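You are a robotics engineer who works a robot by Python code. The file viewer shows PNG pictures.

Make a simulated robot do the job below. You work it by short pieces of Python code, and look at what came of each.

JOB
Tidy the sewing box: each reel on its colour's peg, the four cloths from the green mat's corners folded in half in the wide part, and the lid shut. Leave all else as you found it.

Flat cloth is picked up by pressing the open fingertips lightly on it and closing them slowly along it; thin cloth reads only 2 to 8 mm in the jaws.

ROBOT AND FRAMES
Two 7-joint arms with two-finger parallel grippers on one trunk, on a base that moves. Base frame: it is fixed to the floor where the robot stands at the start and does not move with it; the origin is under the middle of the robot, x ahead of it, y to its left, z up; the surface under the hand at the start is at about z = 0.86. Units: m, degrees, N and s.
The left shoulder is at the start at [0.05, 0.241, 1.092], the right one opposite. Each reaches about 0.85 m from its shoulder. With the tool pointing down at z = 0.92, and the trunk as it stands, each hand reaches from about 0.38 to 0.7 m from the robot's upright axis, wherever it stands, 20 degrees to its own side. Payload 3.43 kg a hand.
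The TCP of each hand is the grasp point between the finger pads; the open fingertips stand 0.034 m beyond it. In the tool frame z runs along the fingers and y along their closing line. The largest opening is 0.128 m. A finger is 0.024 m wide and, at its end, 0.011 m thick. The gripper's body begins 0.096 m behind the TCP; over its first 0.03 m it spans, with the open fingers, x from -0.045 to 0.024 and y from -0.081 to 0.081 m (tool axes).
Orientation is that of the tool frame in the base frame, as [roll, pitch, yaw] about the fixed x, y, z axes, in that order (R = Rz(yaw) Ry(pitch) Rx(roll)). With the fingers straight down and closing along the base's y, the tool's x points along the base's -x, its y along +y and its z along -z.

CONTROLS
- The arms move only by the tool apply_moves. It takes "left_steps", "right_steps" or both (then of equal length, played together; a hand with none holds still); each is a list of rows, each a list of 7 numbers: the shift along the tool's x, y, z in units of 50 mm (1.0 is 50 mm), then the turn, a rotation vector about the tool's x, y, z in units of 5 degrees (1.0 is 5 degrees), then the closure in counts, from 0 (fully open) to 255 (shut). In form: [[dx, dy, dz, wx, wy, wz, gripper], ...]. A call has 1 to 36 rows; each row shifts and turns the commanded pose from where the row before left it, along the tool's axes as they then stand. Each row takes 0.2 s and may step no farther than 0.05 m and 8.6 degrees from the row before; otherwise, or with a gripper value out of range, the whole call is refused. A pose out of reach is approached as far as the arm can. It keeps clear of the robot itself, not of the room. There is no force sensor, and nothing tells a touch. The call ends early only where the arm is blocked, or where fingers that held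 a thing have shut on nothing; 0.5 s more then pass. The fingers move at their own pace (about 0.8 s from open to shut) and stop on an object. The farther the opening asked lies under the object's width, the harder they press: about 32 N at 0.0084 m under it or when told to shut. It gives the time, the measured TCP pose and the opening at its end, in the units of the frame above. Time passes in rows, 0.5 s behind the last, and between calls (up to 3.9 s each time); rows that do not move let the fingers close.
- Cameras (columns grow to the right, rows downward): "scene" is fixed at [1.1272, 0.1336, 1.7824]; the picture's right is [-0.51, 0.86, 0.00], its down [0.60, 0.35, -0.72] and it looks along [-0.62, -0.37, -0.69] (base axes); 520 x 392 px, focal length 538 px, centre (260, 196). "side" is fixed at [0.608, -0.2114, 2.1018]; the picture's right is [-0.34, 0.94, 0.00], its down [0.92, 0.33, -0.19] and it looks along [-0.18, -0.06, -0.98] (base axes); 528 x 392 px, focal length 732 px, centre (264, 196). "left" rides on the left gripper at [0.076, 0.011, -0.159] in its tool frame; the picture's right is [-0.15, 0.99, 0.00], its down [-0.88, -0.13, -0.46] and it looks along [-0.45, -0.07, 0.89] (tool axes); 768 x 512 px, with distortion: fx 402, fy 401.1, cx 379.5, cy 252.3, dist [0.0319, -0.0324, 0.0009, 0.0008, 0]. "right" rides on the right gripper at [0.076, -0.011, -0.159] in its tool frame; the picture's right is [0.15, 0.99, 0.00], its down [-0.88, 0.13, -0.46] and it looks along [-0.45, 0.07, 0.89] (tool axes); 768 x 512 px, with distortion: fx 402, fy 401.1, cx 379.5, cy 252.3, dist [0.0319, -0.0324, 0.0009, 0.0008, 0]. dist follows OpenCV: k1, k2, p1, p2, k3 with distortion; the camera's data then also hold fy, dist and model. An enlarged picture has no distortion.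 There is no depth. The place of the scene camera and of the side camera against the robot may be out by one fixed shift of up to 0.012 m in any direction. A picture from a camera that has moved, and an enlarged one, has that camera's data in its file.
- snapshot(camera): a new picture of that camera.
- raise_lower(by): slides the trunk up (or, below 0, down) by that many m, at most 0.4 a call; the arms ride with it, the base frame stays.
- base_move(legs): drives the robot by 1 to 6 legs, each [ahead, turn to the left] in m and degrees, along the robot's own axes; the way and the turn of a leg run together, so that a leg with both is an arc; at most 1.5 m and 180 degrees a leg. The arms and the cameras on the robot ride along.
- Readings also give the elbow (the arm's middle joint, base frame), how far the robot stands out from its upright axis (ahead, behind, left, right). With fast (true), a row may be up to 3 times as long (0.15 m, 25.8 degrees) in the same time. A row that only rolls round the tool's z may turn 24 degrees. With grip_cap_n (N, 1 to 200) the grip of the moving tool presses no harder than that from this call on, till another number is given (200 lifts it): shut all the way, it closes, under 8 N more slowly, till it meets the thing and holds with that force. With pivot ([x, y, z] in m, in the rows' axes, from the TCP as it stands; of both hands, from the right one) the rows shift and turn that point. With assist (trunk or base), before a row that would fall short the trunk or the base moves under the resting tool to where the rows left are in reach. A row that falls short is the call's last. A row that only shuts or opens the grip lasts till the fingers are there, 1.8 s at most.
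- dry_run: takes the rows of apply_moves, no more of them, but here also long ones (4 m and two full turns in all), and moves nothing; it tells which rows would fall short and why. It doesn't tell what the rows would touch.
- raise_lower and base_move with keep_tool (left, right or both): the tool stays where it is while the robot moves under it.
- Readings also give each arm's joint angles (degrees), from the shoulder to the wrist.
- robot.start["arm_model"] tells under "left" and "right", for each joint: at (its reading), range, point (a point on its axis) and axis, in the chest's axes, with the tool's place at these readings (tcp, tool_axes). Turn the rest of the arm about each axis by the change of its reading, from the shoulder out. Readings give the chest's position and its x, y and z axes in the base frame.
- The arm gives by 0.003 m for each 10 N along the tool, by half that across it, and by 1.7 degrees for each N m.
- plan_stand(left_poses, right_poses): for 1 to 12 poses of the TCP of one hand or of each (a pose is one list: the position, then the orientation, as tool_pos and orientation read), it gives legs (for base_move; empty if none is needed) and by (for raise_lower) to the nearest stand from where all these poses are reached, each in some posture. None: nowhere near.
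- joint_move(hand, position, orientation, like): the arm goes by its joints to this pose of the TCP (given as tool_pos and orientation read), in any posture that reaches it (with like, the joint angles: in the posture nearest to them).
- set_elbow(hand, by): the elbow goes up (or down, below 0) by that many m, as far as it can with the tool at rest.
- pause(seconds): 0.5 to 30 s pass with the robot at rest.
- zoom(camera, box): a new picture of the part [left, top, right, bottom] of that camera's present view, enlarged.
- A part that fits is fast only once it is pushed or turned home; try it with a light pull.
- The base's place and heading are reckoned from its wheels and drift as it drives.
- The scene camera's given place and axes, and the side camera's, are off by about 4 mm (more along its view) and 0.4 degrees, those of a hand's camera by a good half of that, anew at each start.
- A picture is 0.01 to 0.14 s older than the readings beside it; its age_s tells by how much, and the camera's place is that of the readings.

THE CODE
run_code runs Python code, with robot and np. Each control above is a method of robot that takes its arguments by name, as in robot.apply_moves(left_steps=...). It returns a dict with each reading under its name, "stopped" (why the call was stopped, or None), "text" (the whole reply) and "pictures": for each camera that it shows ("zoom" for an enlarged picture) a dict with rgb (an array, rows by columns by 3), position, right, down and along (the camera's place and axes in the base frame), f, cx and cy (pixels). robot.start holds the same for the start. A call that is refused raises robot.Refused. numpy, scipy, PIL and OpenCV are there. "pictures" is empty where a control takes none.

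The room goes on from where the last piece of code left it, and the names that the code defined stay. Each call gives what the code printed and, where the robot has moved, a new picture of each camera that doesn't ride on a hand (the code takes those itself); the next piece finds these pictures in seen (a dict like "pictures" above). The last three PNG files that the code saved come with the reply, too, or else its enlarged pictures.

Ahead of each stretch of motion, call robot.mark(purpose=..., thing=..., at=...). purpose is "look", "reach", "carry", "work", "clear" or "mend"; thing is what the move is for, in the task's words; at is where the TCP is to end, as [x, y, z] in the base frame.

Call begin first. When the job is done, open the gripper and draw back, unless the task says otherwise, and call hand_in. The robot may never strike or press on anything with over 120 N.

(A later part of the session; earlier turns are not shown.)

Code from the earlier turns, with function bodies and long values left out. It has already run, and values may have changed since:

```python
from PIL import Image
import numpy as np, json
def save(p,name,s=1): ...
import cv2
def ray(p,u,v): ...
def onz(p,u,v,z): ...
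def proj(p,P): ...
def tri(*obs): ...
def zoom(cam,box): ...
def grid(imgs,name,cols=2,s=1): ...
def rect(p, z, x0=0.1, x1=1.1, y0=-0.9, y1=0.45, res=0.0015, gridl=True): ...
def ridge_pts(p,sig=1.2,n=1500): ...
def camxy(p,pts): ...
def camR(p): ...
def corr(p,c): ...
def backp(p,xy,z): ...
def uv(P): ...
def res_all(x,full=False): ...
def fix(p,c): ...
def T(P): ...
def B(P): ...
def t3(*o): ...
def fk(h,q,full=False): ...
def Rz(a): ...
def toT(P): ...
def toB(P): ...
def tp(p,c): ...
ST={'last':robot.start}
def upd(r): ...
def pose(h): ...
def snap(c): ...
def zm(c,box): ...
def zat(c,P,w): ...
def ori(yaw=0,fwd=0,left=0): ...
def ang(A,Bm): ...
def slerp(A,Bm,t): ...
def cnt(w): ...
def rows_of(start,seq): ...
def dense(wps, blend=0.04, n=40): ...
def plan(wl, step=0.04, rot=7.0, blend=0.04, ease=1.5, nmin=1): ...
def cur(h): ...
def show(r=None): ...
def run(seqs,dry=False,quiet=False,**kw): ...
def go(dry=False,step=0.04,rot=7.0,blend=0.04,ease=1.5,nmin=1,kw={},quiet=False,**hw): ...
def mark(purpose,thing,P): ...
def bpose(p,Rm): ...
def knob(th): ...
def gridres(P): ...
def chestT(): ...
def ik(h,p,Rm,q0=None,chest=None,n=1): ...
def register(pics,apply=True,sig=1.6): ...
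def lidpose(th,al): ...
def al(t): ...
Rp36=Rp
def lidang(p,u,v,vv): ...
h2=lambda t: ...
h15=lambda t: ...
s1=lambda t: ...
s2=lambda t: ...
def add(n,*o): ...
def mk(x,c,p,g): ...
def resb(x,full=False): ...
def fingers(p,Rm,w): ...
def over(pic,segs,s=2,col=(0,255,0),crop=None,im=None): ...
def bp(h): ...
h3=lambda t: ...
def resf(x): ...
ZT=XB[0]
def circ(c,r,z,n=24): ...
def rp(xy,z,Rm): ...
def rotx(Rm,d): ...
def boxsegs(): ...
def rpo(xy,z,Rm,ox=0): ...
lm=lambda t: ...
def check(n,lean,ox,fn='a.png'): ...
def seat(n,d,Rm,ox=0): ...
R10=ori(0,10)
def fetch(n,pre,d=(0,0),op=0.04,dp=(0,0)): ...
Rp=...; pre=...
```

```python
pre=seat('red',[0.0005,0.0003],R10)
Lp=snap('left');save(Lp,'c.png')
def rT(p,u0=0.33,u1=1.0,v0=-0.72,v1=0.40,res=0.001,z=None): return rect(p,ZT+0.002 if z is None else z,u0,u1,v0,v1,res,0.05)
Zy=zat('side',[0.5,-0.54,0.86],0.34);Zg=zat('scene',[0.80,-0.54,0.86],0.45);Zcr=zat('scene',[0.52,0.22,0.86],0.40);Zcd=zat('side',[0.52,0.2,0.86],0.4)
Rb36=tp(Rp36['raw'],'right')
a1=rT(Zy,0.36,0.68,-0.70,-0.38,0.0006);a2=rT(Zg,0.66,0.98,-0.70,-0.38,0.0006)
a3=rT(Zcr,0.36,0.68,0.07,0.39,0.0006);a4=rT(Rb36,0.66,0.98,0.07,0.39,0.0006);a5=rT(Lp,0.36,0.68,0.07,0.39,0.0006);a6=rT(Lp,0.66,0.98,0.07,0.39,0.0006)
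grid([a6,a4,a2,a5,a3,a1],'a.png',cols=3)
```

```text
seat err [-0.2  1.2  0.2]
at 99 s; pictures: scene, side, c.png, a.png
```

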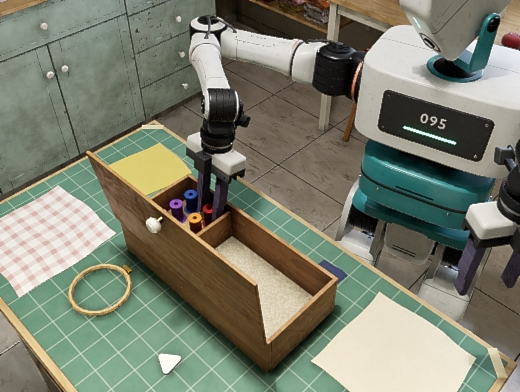

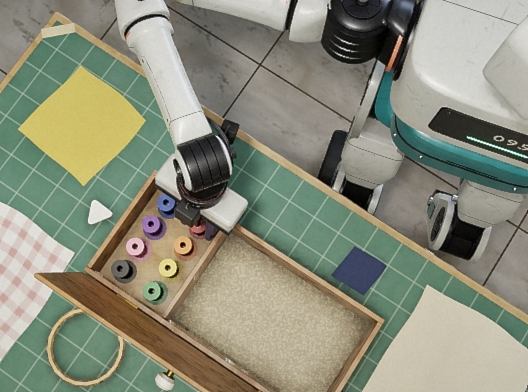

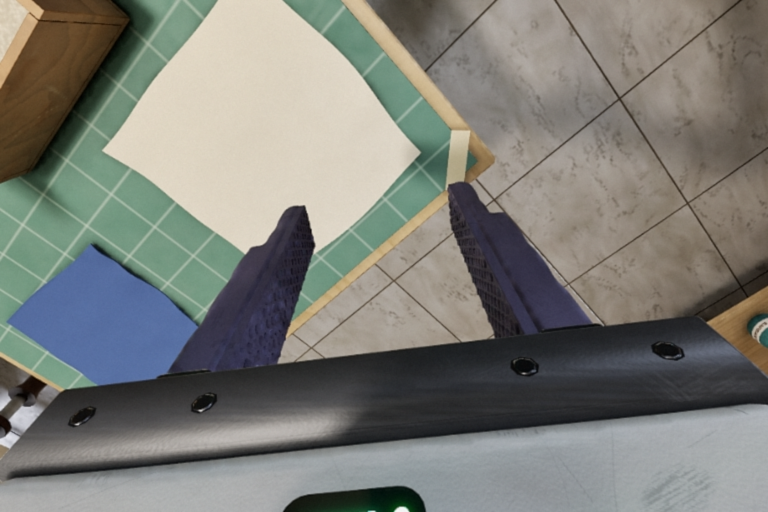

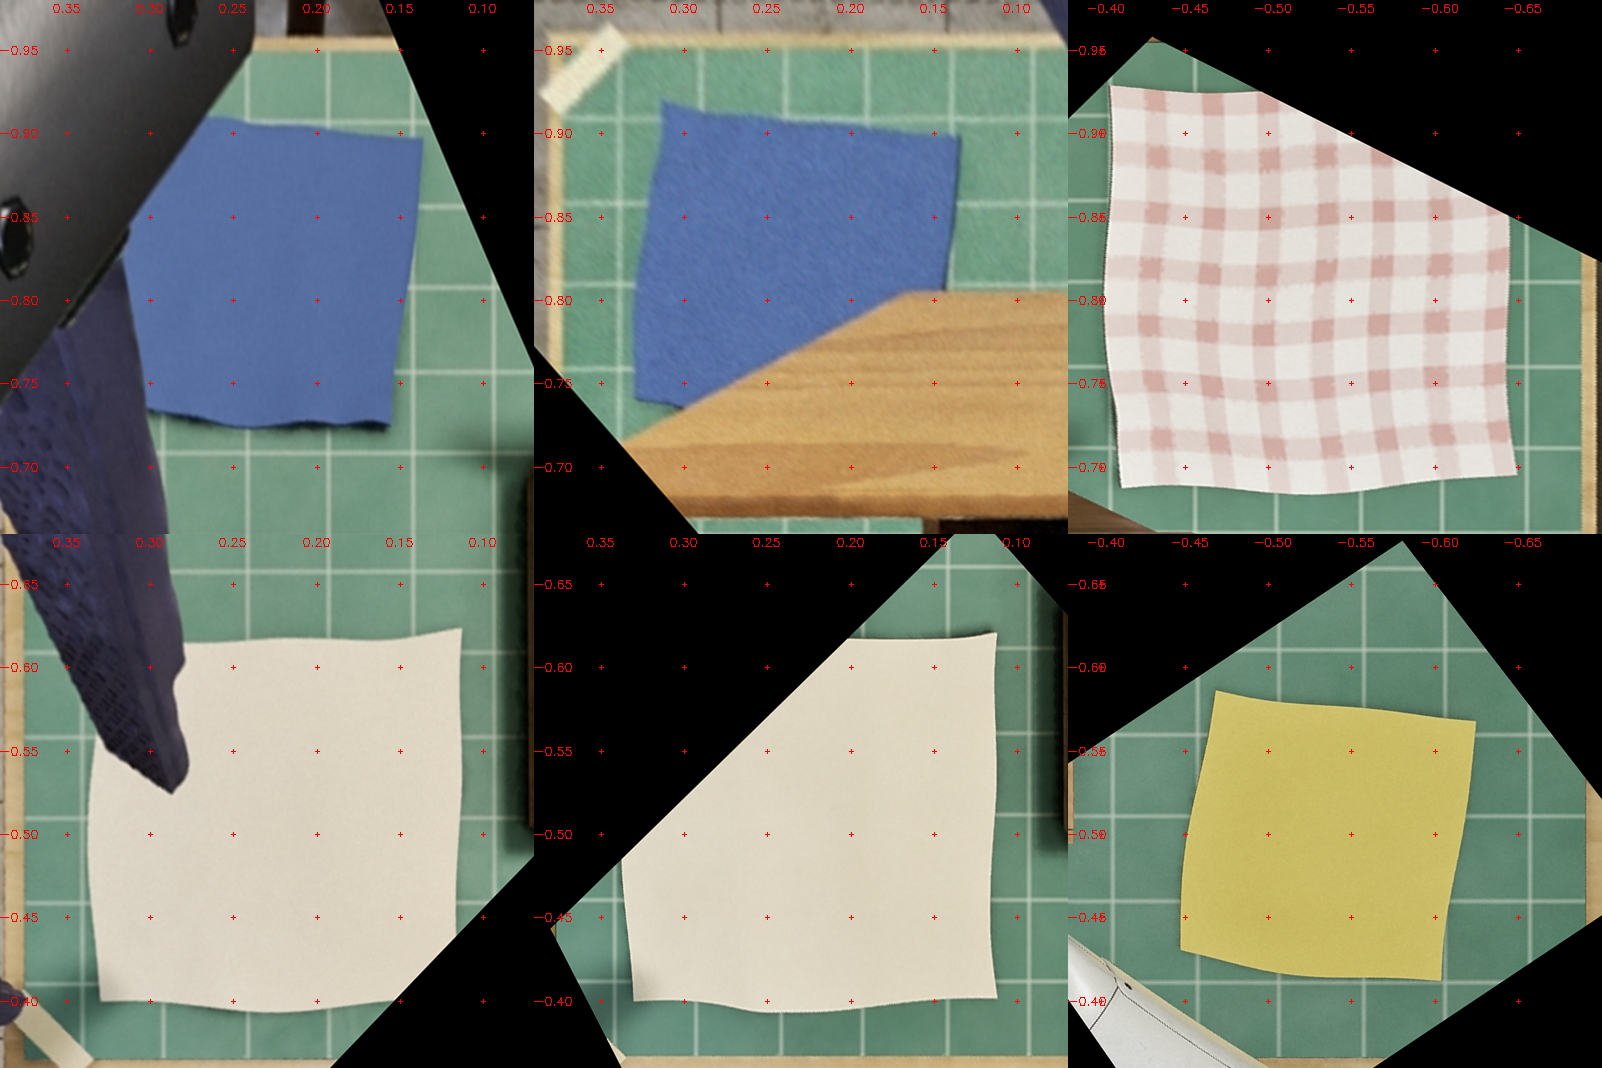

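```python
TIP=0.034
def tipP(P,Rm): return np.asarray(P,float)-TIP*Rm[:,2]
def pair(c,half,z,fwd=0,lean=7,yaw=0):
    # two fingertip poses either side of c along the crease; cameras inward, bodies leaning outward
    Ry_=Rz(np.radians(yaw));e=Ry_@[0,1,0];C=np.array([c[0],c[1],z])
    Rl=Ry_@ori(90,fwd,-lean);Rr=Ry_@ori(-90,fwd,lean)
    return (tipP(C+half*e,Rl),Rl),(tipP(C-half*e,Rr),Rr)
def go2(wps,**k):
    return go(left=[(*w[0][0],*w[1:]) for w in wps],right=[(*w[0][1],*w[1:]) for w in wps],**k)
cC=(0.508,0.2225);hC=0.088
for lean in(0,4,7,10):
    a=pair(cC,hC,0.90,0,lean);b=pair(cC,hC,0.861,0,lean)
    seq={'left':[cur('left'),cur('left'),(*a[0],100),(*b[0],100)],'right':[(pre[0][0]+[0,0,0.02],R10,100),(np.array([0.52,0.05,1.06]),ori(-80),100),(*a[1],100),(*b[1],100)]}
    for c_,z_,f_ in(((0.508,0.2225),1.09,10),((0.62,-0.073),1.09,22),((0.66,-0.073),0.97,22),((0.565,-0.073),0.88,15)):
        a=pair(c_,hC,z_,f_,lean);seq['left'].append((*a[0],100));seq['right'].append((*a[1],100))
    print('lean',lean,end=' ');run(seq,dry=True)
```

```text
lean 0 8 rows; every row is in reach
lean 4 8 rows; every row is in reach
lean 7 8 rows; every row is in reach
lean 10 8 rows; every row is in reach
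at 99 s; pictures: scene, side
```

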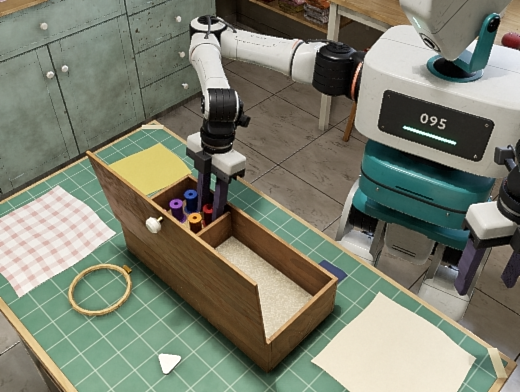

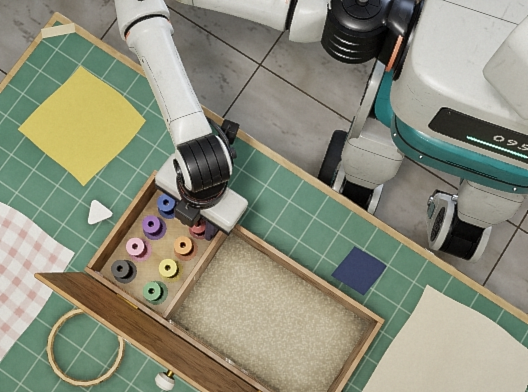

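```python
def boxs(p,Rm,lo,hi):
    import itertools
    c=[np.array(x) for x in itertools.product(*zip(lo,hi))]
    return [(p+Rm@a,p+Rm@b) for i,a in enumerate(c) for b in c[i+1:] if np.sum(a!=b)==1]
p,Rm=pose('right');cp=p+Rm@[0.05,0,-0.16]
A=zat('side',cp,0.24);Bs=zat('scene',cp,0.26)
sg=boxs(p,Rm,(0.065,-0.026,-0.19),(0.10,0.004,-0.155))+boxs(p,Rm,(-0.024,-0.068,-0.15),(0.024,0.068,-0.096))
grid([over(A,sg),over(Bs,sg)],'a.png')
```

```text
at 99 s; pictures: none, as the robot has not moved
```

View /workdir/runs/start0/a.png

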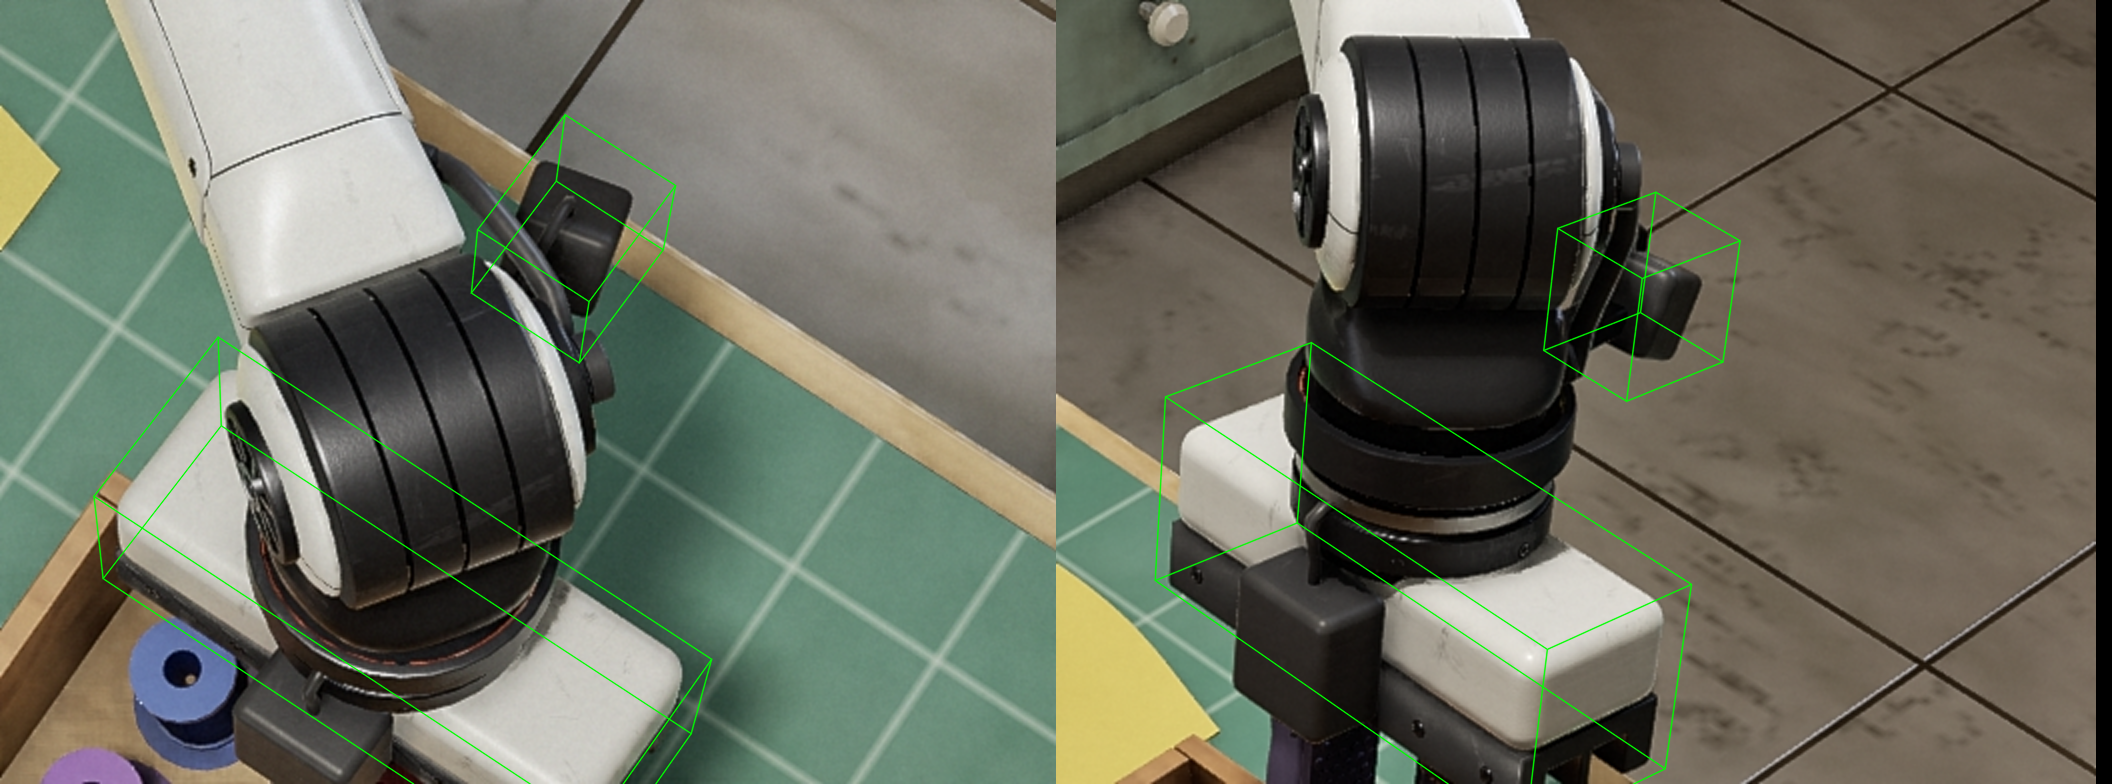

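```python
g50=cnt(0.05)
a=pair(cC,hC,1.0,0,6);b=pair(cC,hC,0.885,0,6)
mark('reach','cream cloth',b[1][0])
l0_=cur('left')
wl=[(l0_[0]+[0.005,0.003,0],ori(58),g50),(np.array([0.47,0.315,1.08]),ori(80,0,-5),g50),(*a[0],g50),(*b[0],g50)]
wr=[(pre[0][0]+[0,0,0.008],R10,cnt(0.0355)),(np.array([0.515,-0.02,1.05]),ori(-60,3,4),g50),(*a[1],g50),(*b[1],g50)]
r=go(left=wl,right=wr,dry=True,blend=0.025)
if 'short' not in r['text']:
    go(left=wl,right=wr,blend=0.025)
    Lp,Rp=snap('left'),snap('right');Zc=zat('scene',[0.51,0.2,0.95],0.45);grid([Lp,Rp],'a.png');save(Zc,'b.png',1.5)
```

```text
19 rows; every row is in reach
left [0.5076 0.3136 0.9179] z [ 0.   -0.11 -0.99] y [-1. -0. -0.] w 0.0518 [94.6, 44.2, -99.3, 100.9, -83.3, 79.2, -48.3] err [-0.4 -0.4 -0.9] 0.2deg
right [0.5072 0.1318 0.9173] z [ 0.   0.1 -1. ] y [1. 0. 0.] w 0.0493 [97.3, 15.9, -101.7, 99.4, -85.2, 73.7, 6.2] err [-0.8  0.9 -1.5] 0.4deg
t 103.5 stopped None base [0.1106, -0.0029, 0.1] chest z 1.1709
at 104 s; pictures: scene, side, a.png, b.png
```

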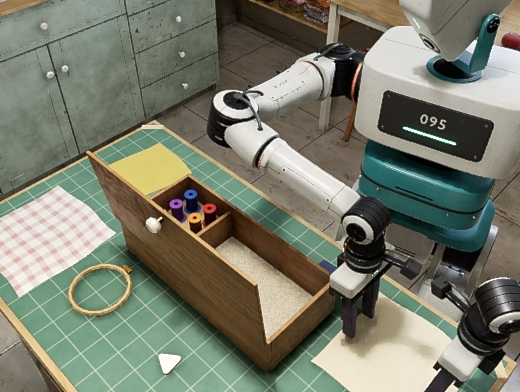

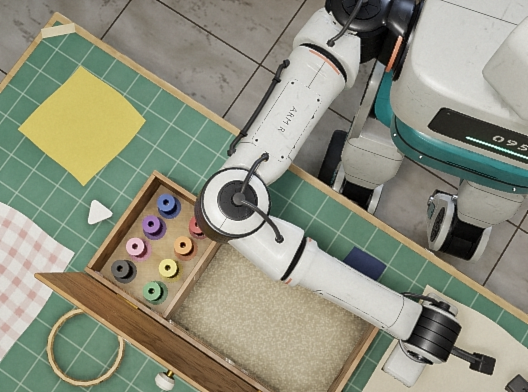

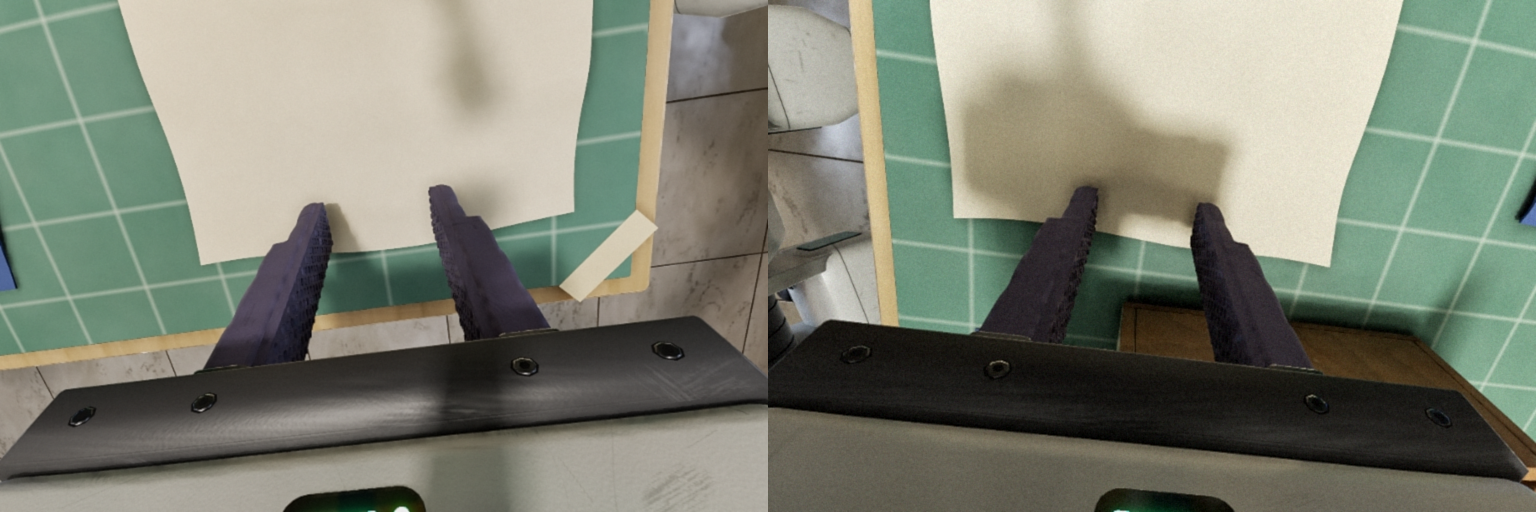

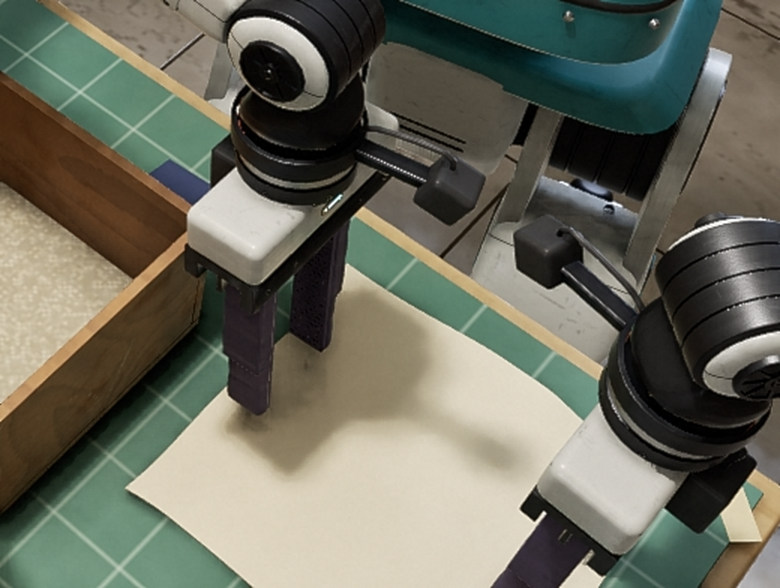

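```python
def cornerz(h):
    p,Rm=pose(h);w=ST['last'][h+'_gripper_width']
    return [round(float(min((p+Rm@[x,s*(w/2+0.004),TIP])[2] for x in(-0.0115,0.0115))),4) for s in(-1,1)]
b=pair(cC,hC,0.8615,0,6)
mark('reach','cream cloth',b[1][0])
go2([(b,g50)],step=0.008)
print(cornerz('left'),cornerz('right'))
Lp,Rp=snap('left'),snap('right');Zc=zat('scene',[0.51,0.15,0.87],0.2);grid([Lp,Rp],'a.png');save(Zc,'b.png',1.5)
```

```text
left [0.5079 0.314  0.8968] z [ 0.   -0.11 -0.99] y [-1. -0. -0.] w 0.05 [92.3, 43.9, -100.2, 100.3, -85.4, 77.1, -48.5] err [-0.1 -0.   1.5] 0.2deg
right [0.5076 0.1322 0.8968] z [-0.   0.1 -1. ] y [1. 0. 0.] w 0.0493 [95.2, 15.5, -103.1, 98.7, -87.3, 72.1, 6.3] err [-0.4  1.3  1.5] 0.4deg
t 105.2 stopped None base [0.1107, -0.0029, 0.1] chest z 1.171
[0.8618, 0.8617] [0.8618, 0.8618]
at 105 s; pictures: scene, side, a.png, b.png
```

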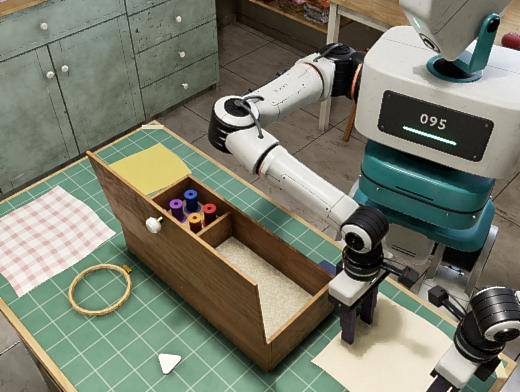

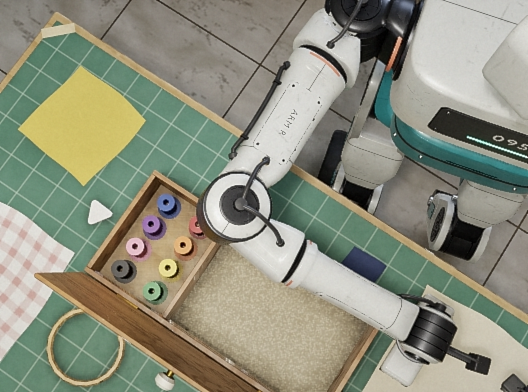

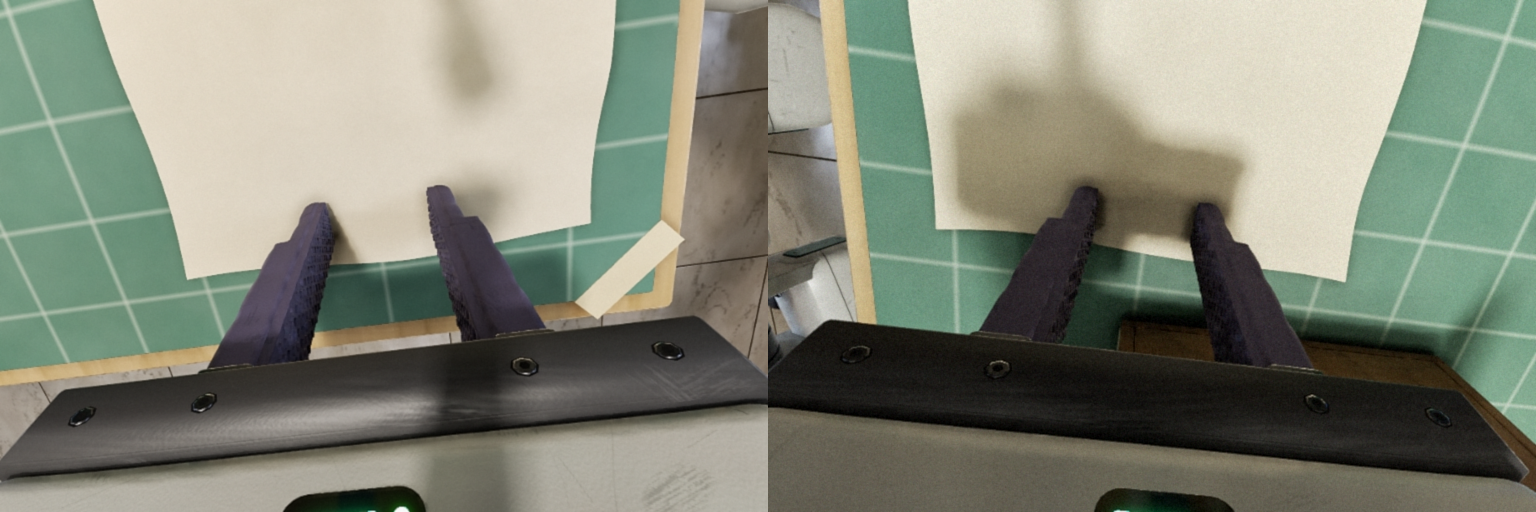

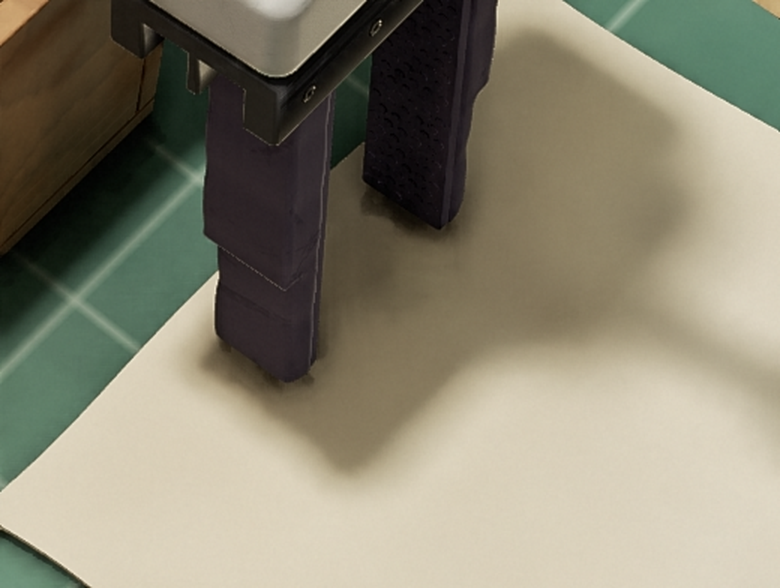

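```python
mark('work','cream cloth',b[1][0])
def pinch(hs,ws=(0.044,0.038,0.032,0.026,0.020,0.014,0.007,0,0,0),cap=25):
    return run({h:[(*cur(h)[:2],cnt(w)) for w in ws] for h in hs},grip_cap_n=cap)
pinch(['left','right'])
Lp,Rp=snap('left'),snap('right');Zc=zat('scene',[0.51,0.2,0.87],0.33);grid([Lp,Rp],'a.png');save(Zc,'b.png',1.5)
```

```text
left [0.5074 0.3139 0.8968] z [ 0.   -0.11 -0.99] y [-1.  0. -0.] w 0.0 [92.2, 44.0, -100.1, 100.4, -85.2, 77.1, -48.9] err [-0.6 -0.2  1.5] 0.4deg
right [0.5074 0.1328 0.8969] z [ 0.01  0.1  -1.  ] y [1.   0.   0.01] w 0.0028 [95.3, 15.4, -103.1, 98.8, -87.6, 72.0, 6.7] err [-0.6  1.9  1.6] 0.4deg
t 113.7 stopped None base [0.1107, -0.0029, 0.1] chest z 1.1709
at 114 s; pictures: scene, side, a.png, b.png
```

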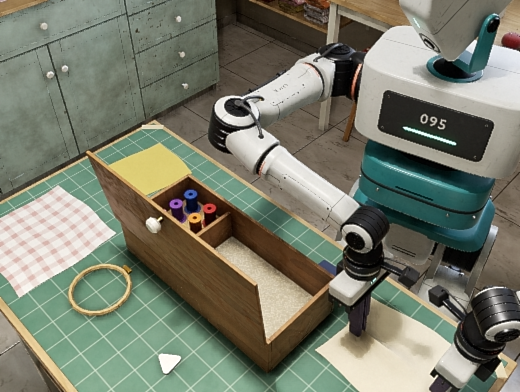

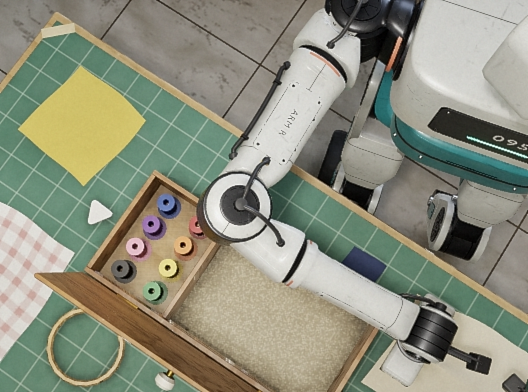

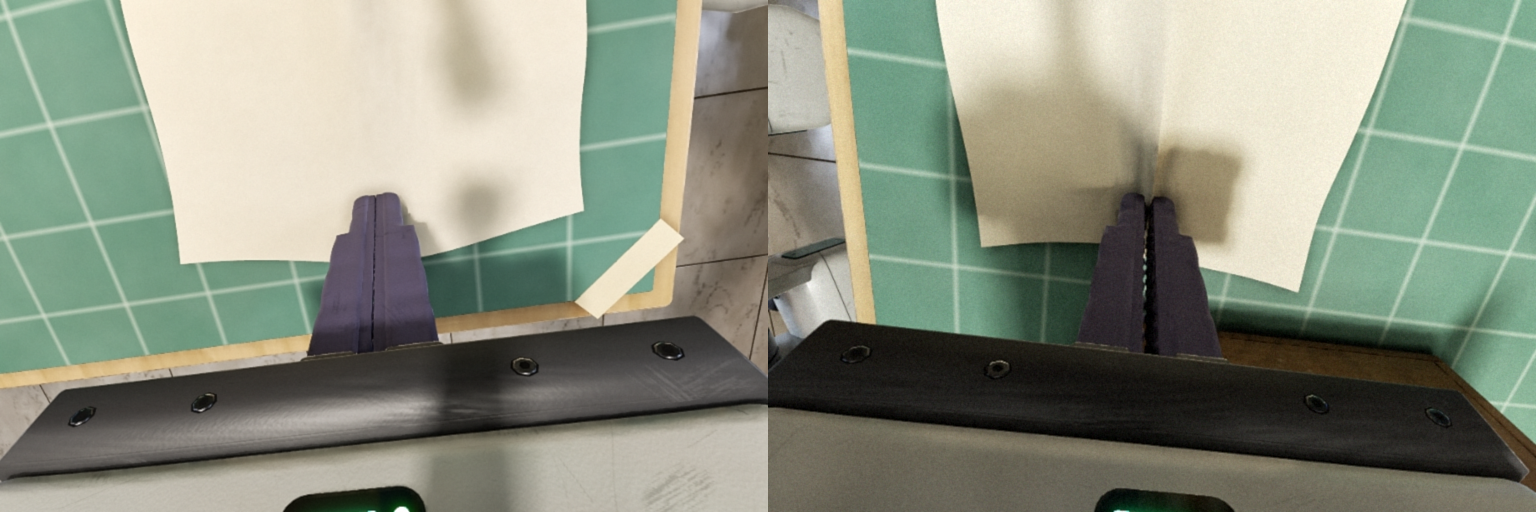

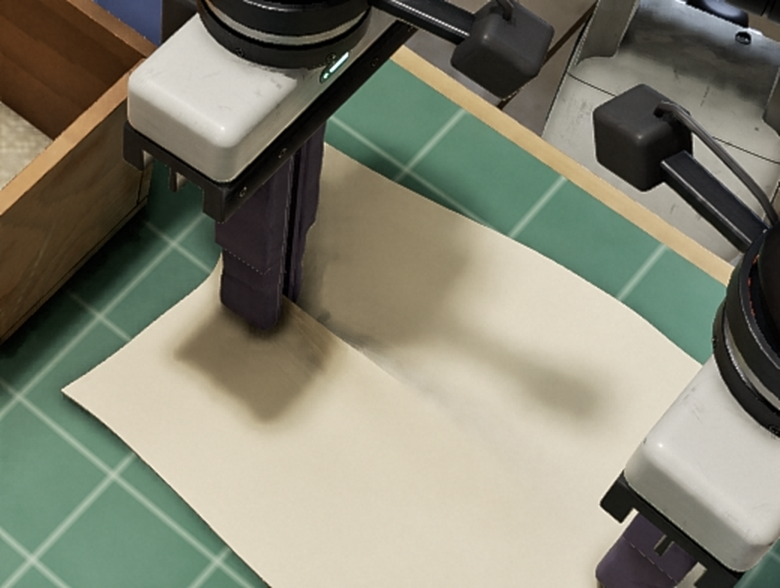

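```python
def crop(p,box,s): 
    return cv2.resize(p['rgb'][box[1]:box[3],box[0]:box[2]],None,fx=s,fy=s,interpolation=cv2.INTER_CUBIC)
def enh(im,lo=120,hi=255): return np.clip((im.astype(float)-lo)/(hi-lo)*255,0,255).astype(np.uint8)
Zl=zm('left',[230,100,530,300]);Zr2=zm('right',[230,100,530,300])
grid([Zl,Zr2,enh(Lp['rgb'],170,250),enh(Rp['rgb'],90,240)],'a.png')
print('left corners',onz(Lp,181,263,0.862),onz(Lp,583,210,0.862),'right corners',onz(Rp,981-768,246,0.862),onz(Rp,1298-768,291,0.862))
print('before L',onz(Lp,187,278,0.862),onz(Lp,591,223,0.862),'R',onz(Rp,937-768,229,0.862),onz(Rp,1345-768,282,0.862))
```

```text
left corners [0.61771056 0.32075776 0.862     ] [0.40495261 0.3230686  0.862     ] right corners [0.42338246 0.10886794 0.862     ] [0.59767605 0.10636494 0.862     ]
before L [0.61737085 0.32984237 0.862     ] [0.4008018  0.33065299 0.862     ] R [0.40119792 0.11523282 0.862     ] [0.62191964 0.11546669 0.862     ]
at 114 s; pictures: a.png
```

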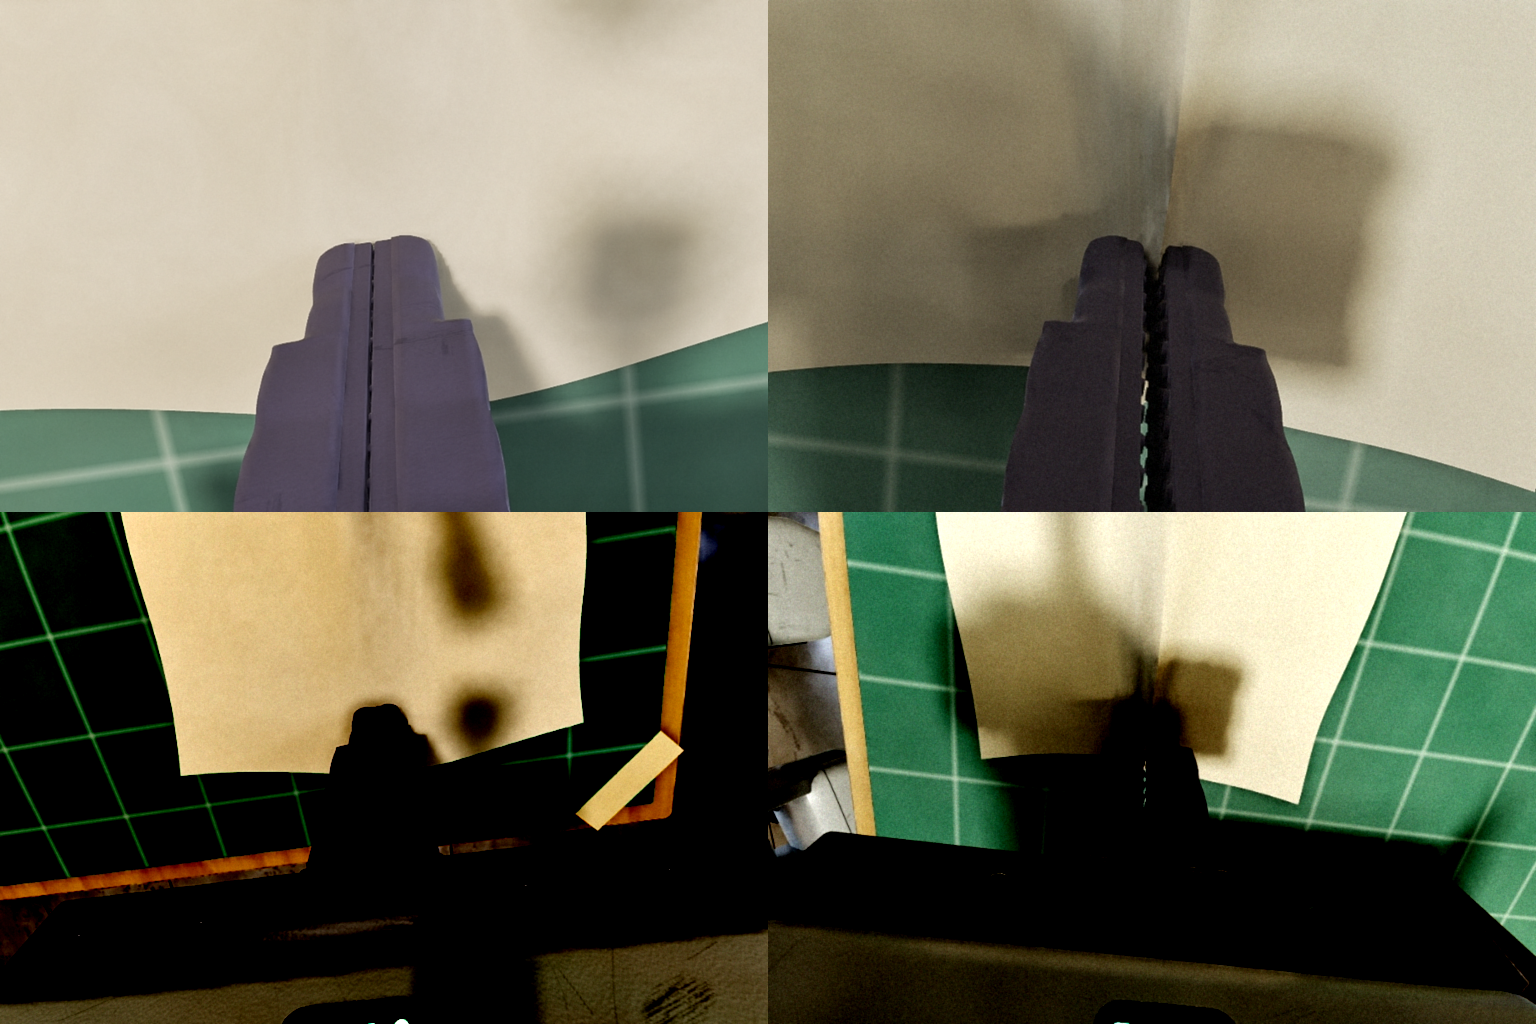

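```python
mark('mend','cream cloth',b[0][0])
pl,Rl=b[0];pr,Rr=b[1];g66=cnt(0.066)
run({'left':[(pl+[0,0,0.006],Rl,255),(pl+[0,0,0.012],Rl,200),(pl+[0,0,0.012],Rl,g66),(pl+[0,0,0.012],Rl,g66)],'right':[(pr+[0,0,z],Rr,255) for z in(0.003,0.008,0.013,0.016)]},quiet=True)
Lp=snap('left');Zc=zat('scene',[0.51,0.2,0.87],0.33)
run({'left':[(pl+[0,0,z],Rl,g66) for z in(0.006,0.002,0.0)]})
print(cornerz('left'))
grid([Lp,Zc],'a.png')
```

```text
left [0.5078 0.3146 0.8968] z [-0.   -0.11 -0.99] y [-1.  0.  0.] w 0.0661 [92.0, 43.9, -99.8, 100.3, -85.4, 77.4, -48.9] err [-0.2  0.5  1.5] 0.2deg
right [0.5073 0.132  0.9106] z [ 0.   0.1 -1. ] y [1. 0. 0.] w 0.0028 [96.5, 15.8, -102.0, 99.1, -86.1, 73.4, 6.4] err [-0.7  1.  -0.7] 0.4deg
t 115.6 stopped None base [0.1106, -0.0028, 0.1] chest z 1.1709
[0.8618, 0.8618]
at 116 s; pictures: scene, side, a.png
```

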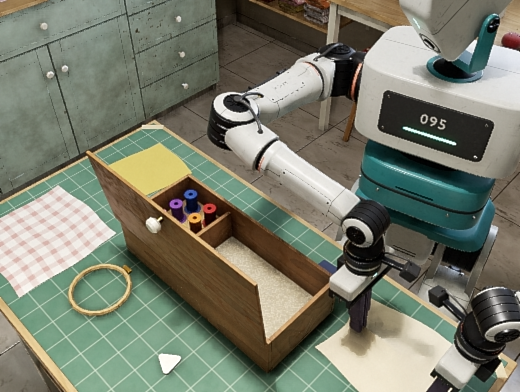

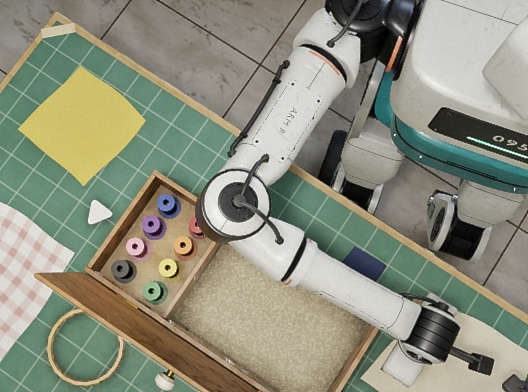

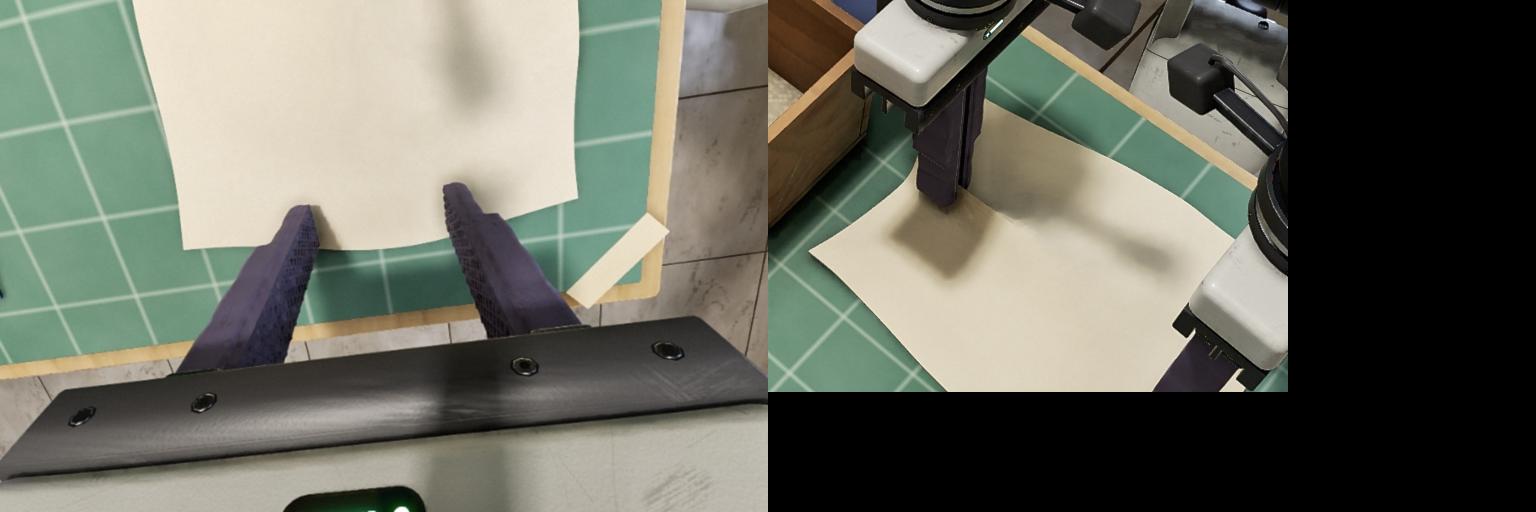

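```python
La=snap('left')
pinch(['left'],ws=(0.060,0.054,0.048))
Lp=snap('left');grid([La,Lp],'a.png')
```

```text
left [0.5082 0.3142 0.8967] z [ 0.   -0.1  -0.99] y [-1.  0. -0.] w 0.0473 [92.1, 43.7, -99.9, 100.4, -85.7, 77.5, -48.5] err [0.2 0.1 1.4] 0.2deg
right [0.5073 0.1318 0.9104] z [ 0.   0.1 -1. ] y [1. 0. 0.] w 0.0028 [96.5, 15.8, -102.0, 99.1, -86.1, 73.4, 6.4] err [-0.7  0.9 -0.9] 0.4deg
t 117.4 stopped None base [0.1106, -0.0029, 0.1] chest z 1.1709
at 117 s; pictures: scene, side, a.png
```

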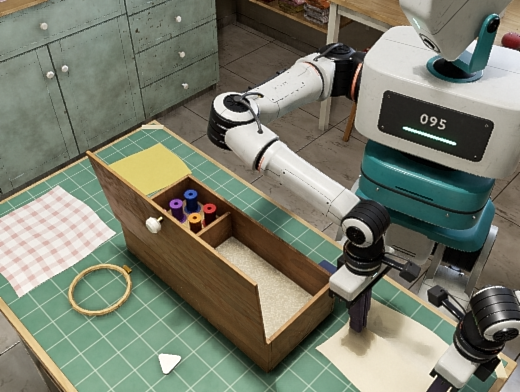

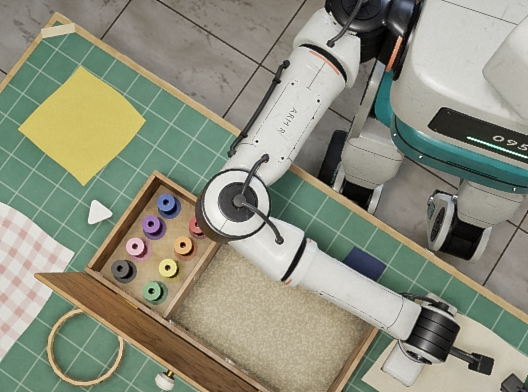

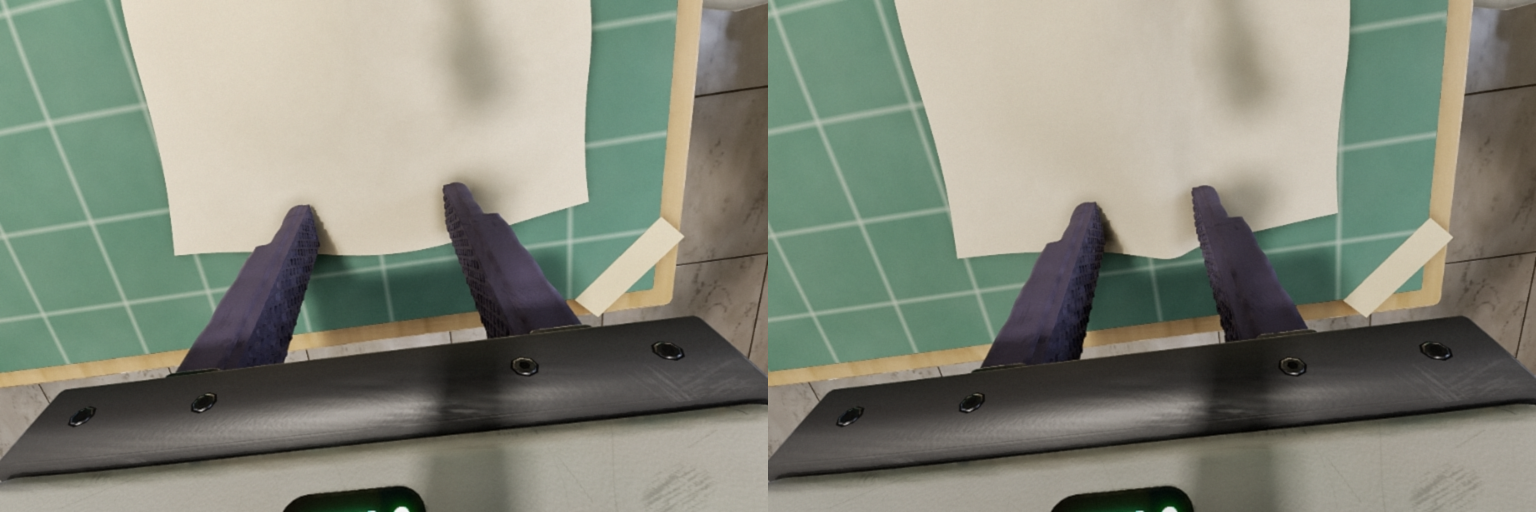

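```python
pinch(['left'],ws=(0.040,0.032,0.024,0.016,0.008,0))
Lp,Rp=snap('left'),snap('right');Zc=zat('scene',[0.51,0.2,0.87],0.33);grid([Lp,Rp],'a.png');save(Zc,'b.png',1.5)
```

```text
left [0.5082 0.314  0.8967] z [ 0.  -0.1 -1. ] y [-1.  0. -0.] w 0.014 [92.1, 43.7, -99.8, 100.4, -85.7, 77.6, -48.5] err [ 0.2 -0.1  1.4] 0.4deg
right [0.5074 0.1319 0.9104] z [ 0.   0.1 -1. ] y [1. 0. 0.] w 0.0028 [96.5, 15.8, -102.0, 99.1, -86.1, 73.4, 6.4] err [-0.6  0.9 -0.9] 0.3deg
t 119.8 stopped None base [0.1107, -0.0029, 0.1] chest z 1.1709
at 120 s; pictures: scene, side, a.png, b.png
```

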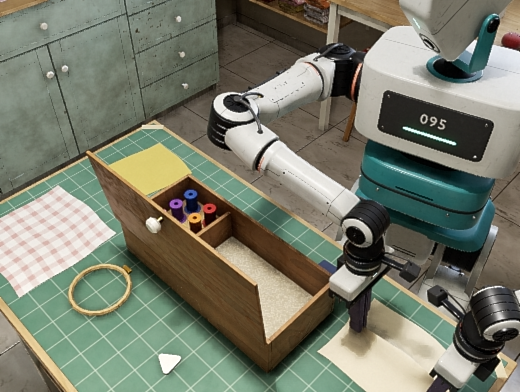

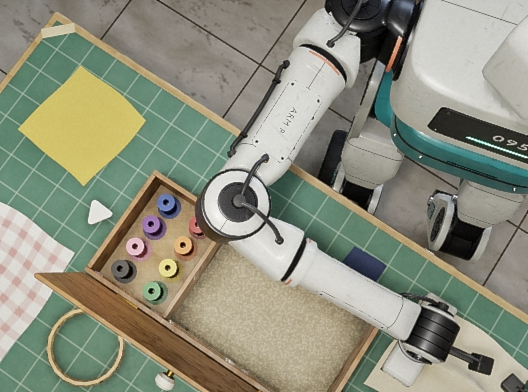

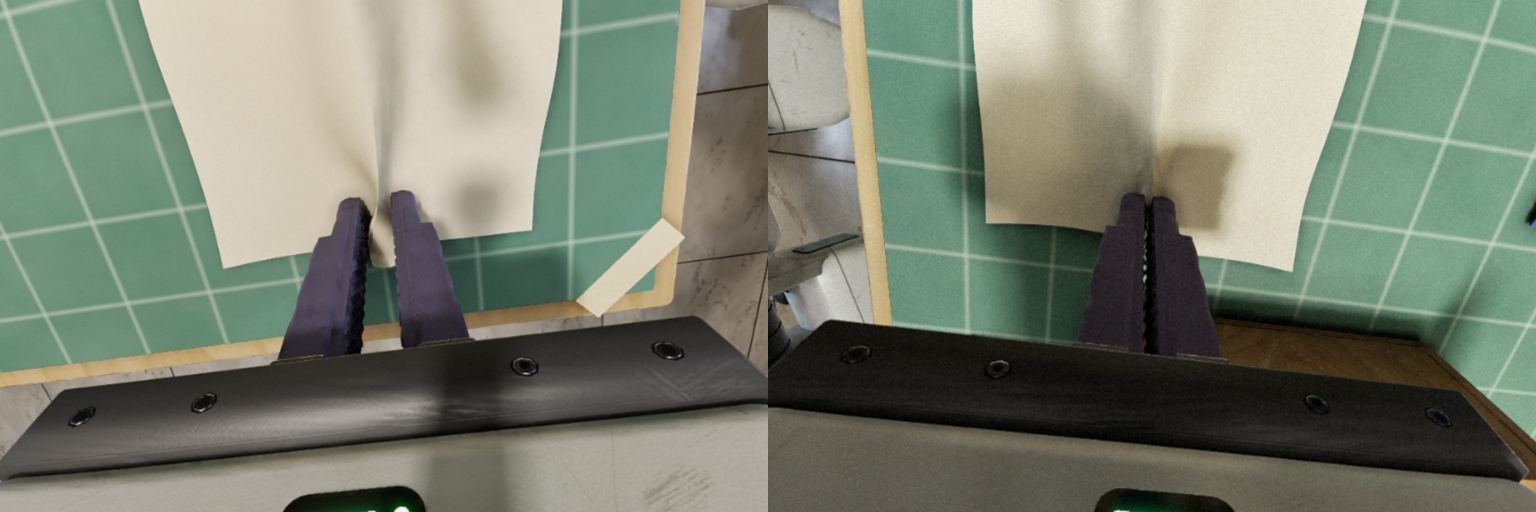

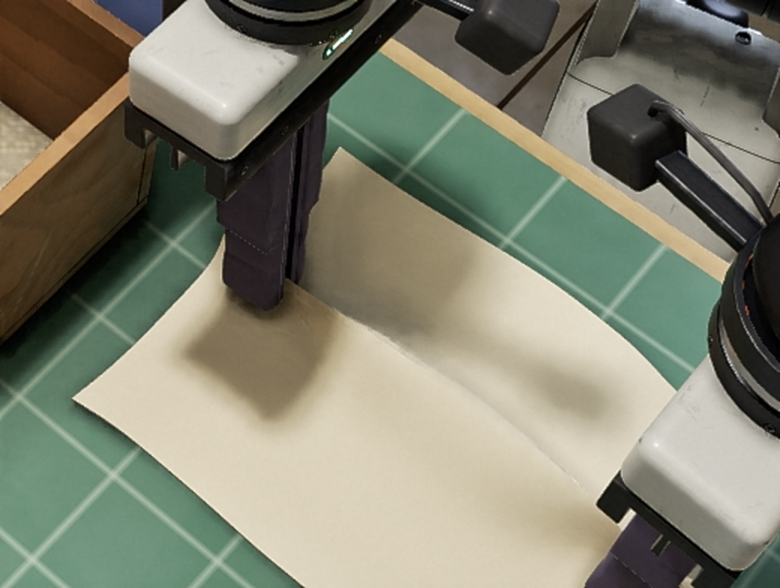

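```python
def pair2(c,half,z,fwd=0,lean=6,yaw=0,dz=0):
    (a,Ra),(b_,Rb_)=pair(c,half,z,fwd,lean,yaw);return (a-[0,0,dz/2],Ra),(b_+[0,0,dz/2],Rb_)
mark('work','cream cloth',pair2(cC,hC,1.09)[1][0])
go2([(pair2(cC,hC,0.99,0,6,0,0.005),),(pair2((0.52,0.21),hC,1.085,10,6,0,0.005),)],step=0.025)
Lp,Rp=snap('left'),snap('right');Zc=zat('scene',[0.51,0.2,1.03],0.40);grid([Lp,Rp],'a.png');save(Zc,'b.png',1.5)
```

```text
left [0.5134 0.302  1.1162] z [ 0.17 -0.11 -0.98] y [-0.98 -0.01 -0.17] w 0.014 [113.3, 43.8, -88.0, 100.4, -72.5, 93.1, -45.2] err [-0.7  0.4  0.4] 0.2deg
right [0.5128 0.1198 1.1202] z [ 0.17  0.1  -0.98] y [ 0.98 -0.    0.17] w 0.0028 [117.5, 17.3, -88.1, 97.8, -73.1, 91.2, 5.6] err [-1.3  1.4 -0.6] 0.3deg
t 122.4 stopped None base [0.1106, -0.0028, 0.1] chest z 1.1713
at 123 s; pictures: scene, side, a.png, b.png
```

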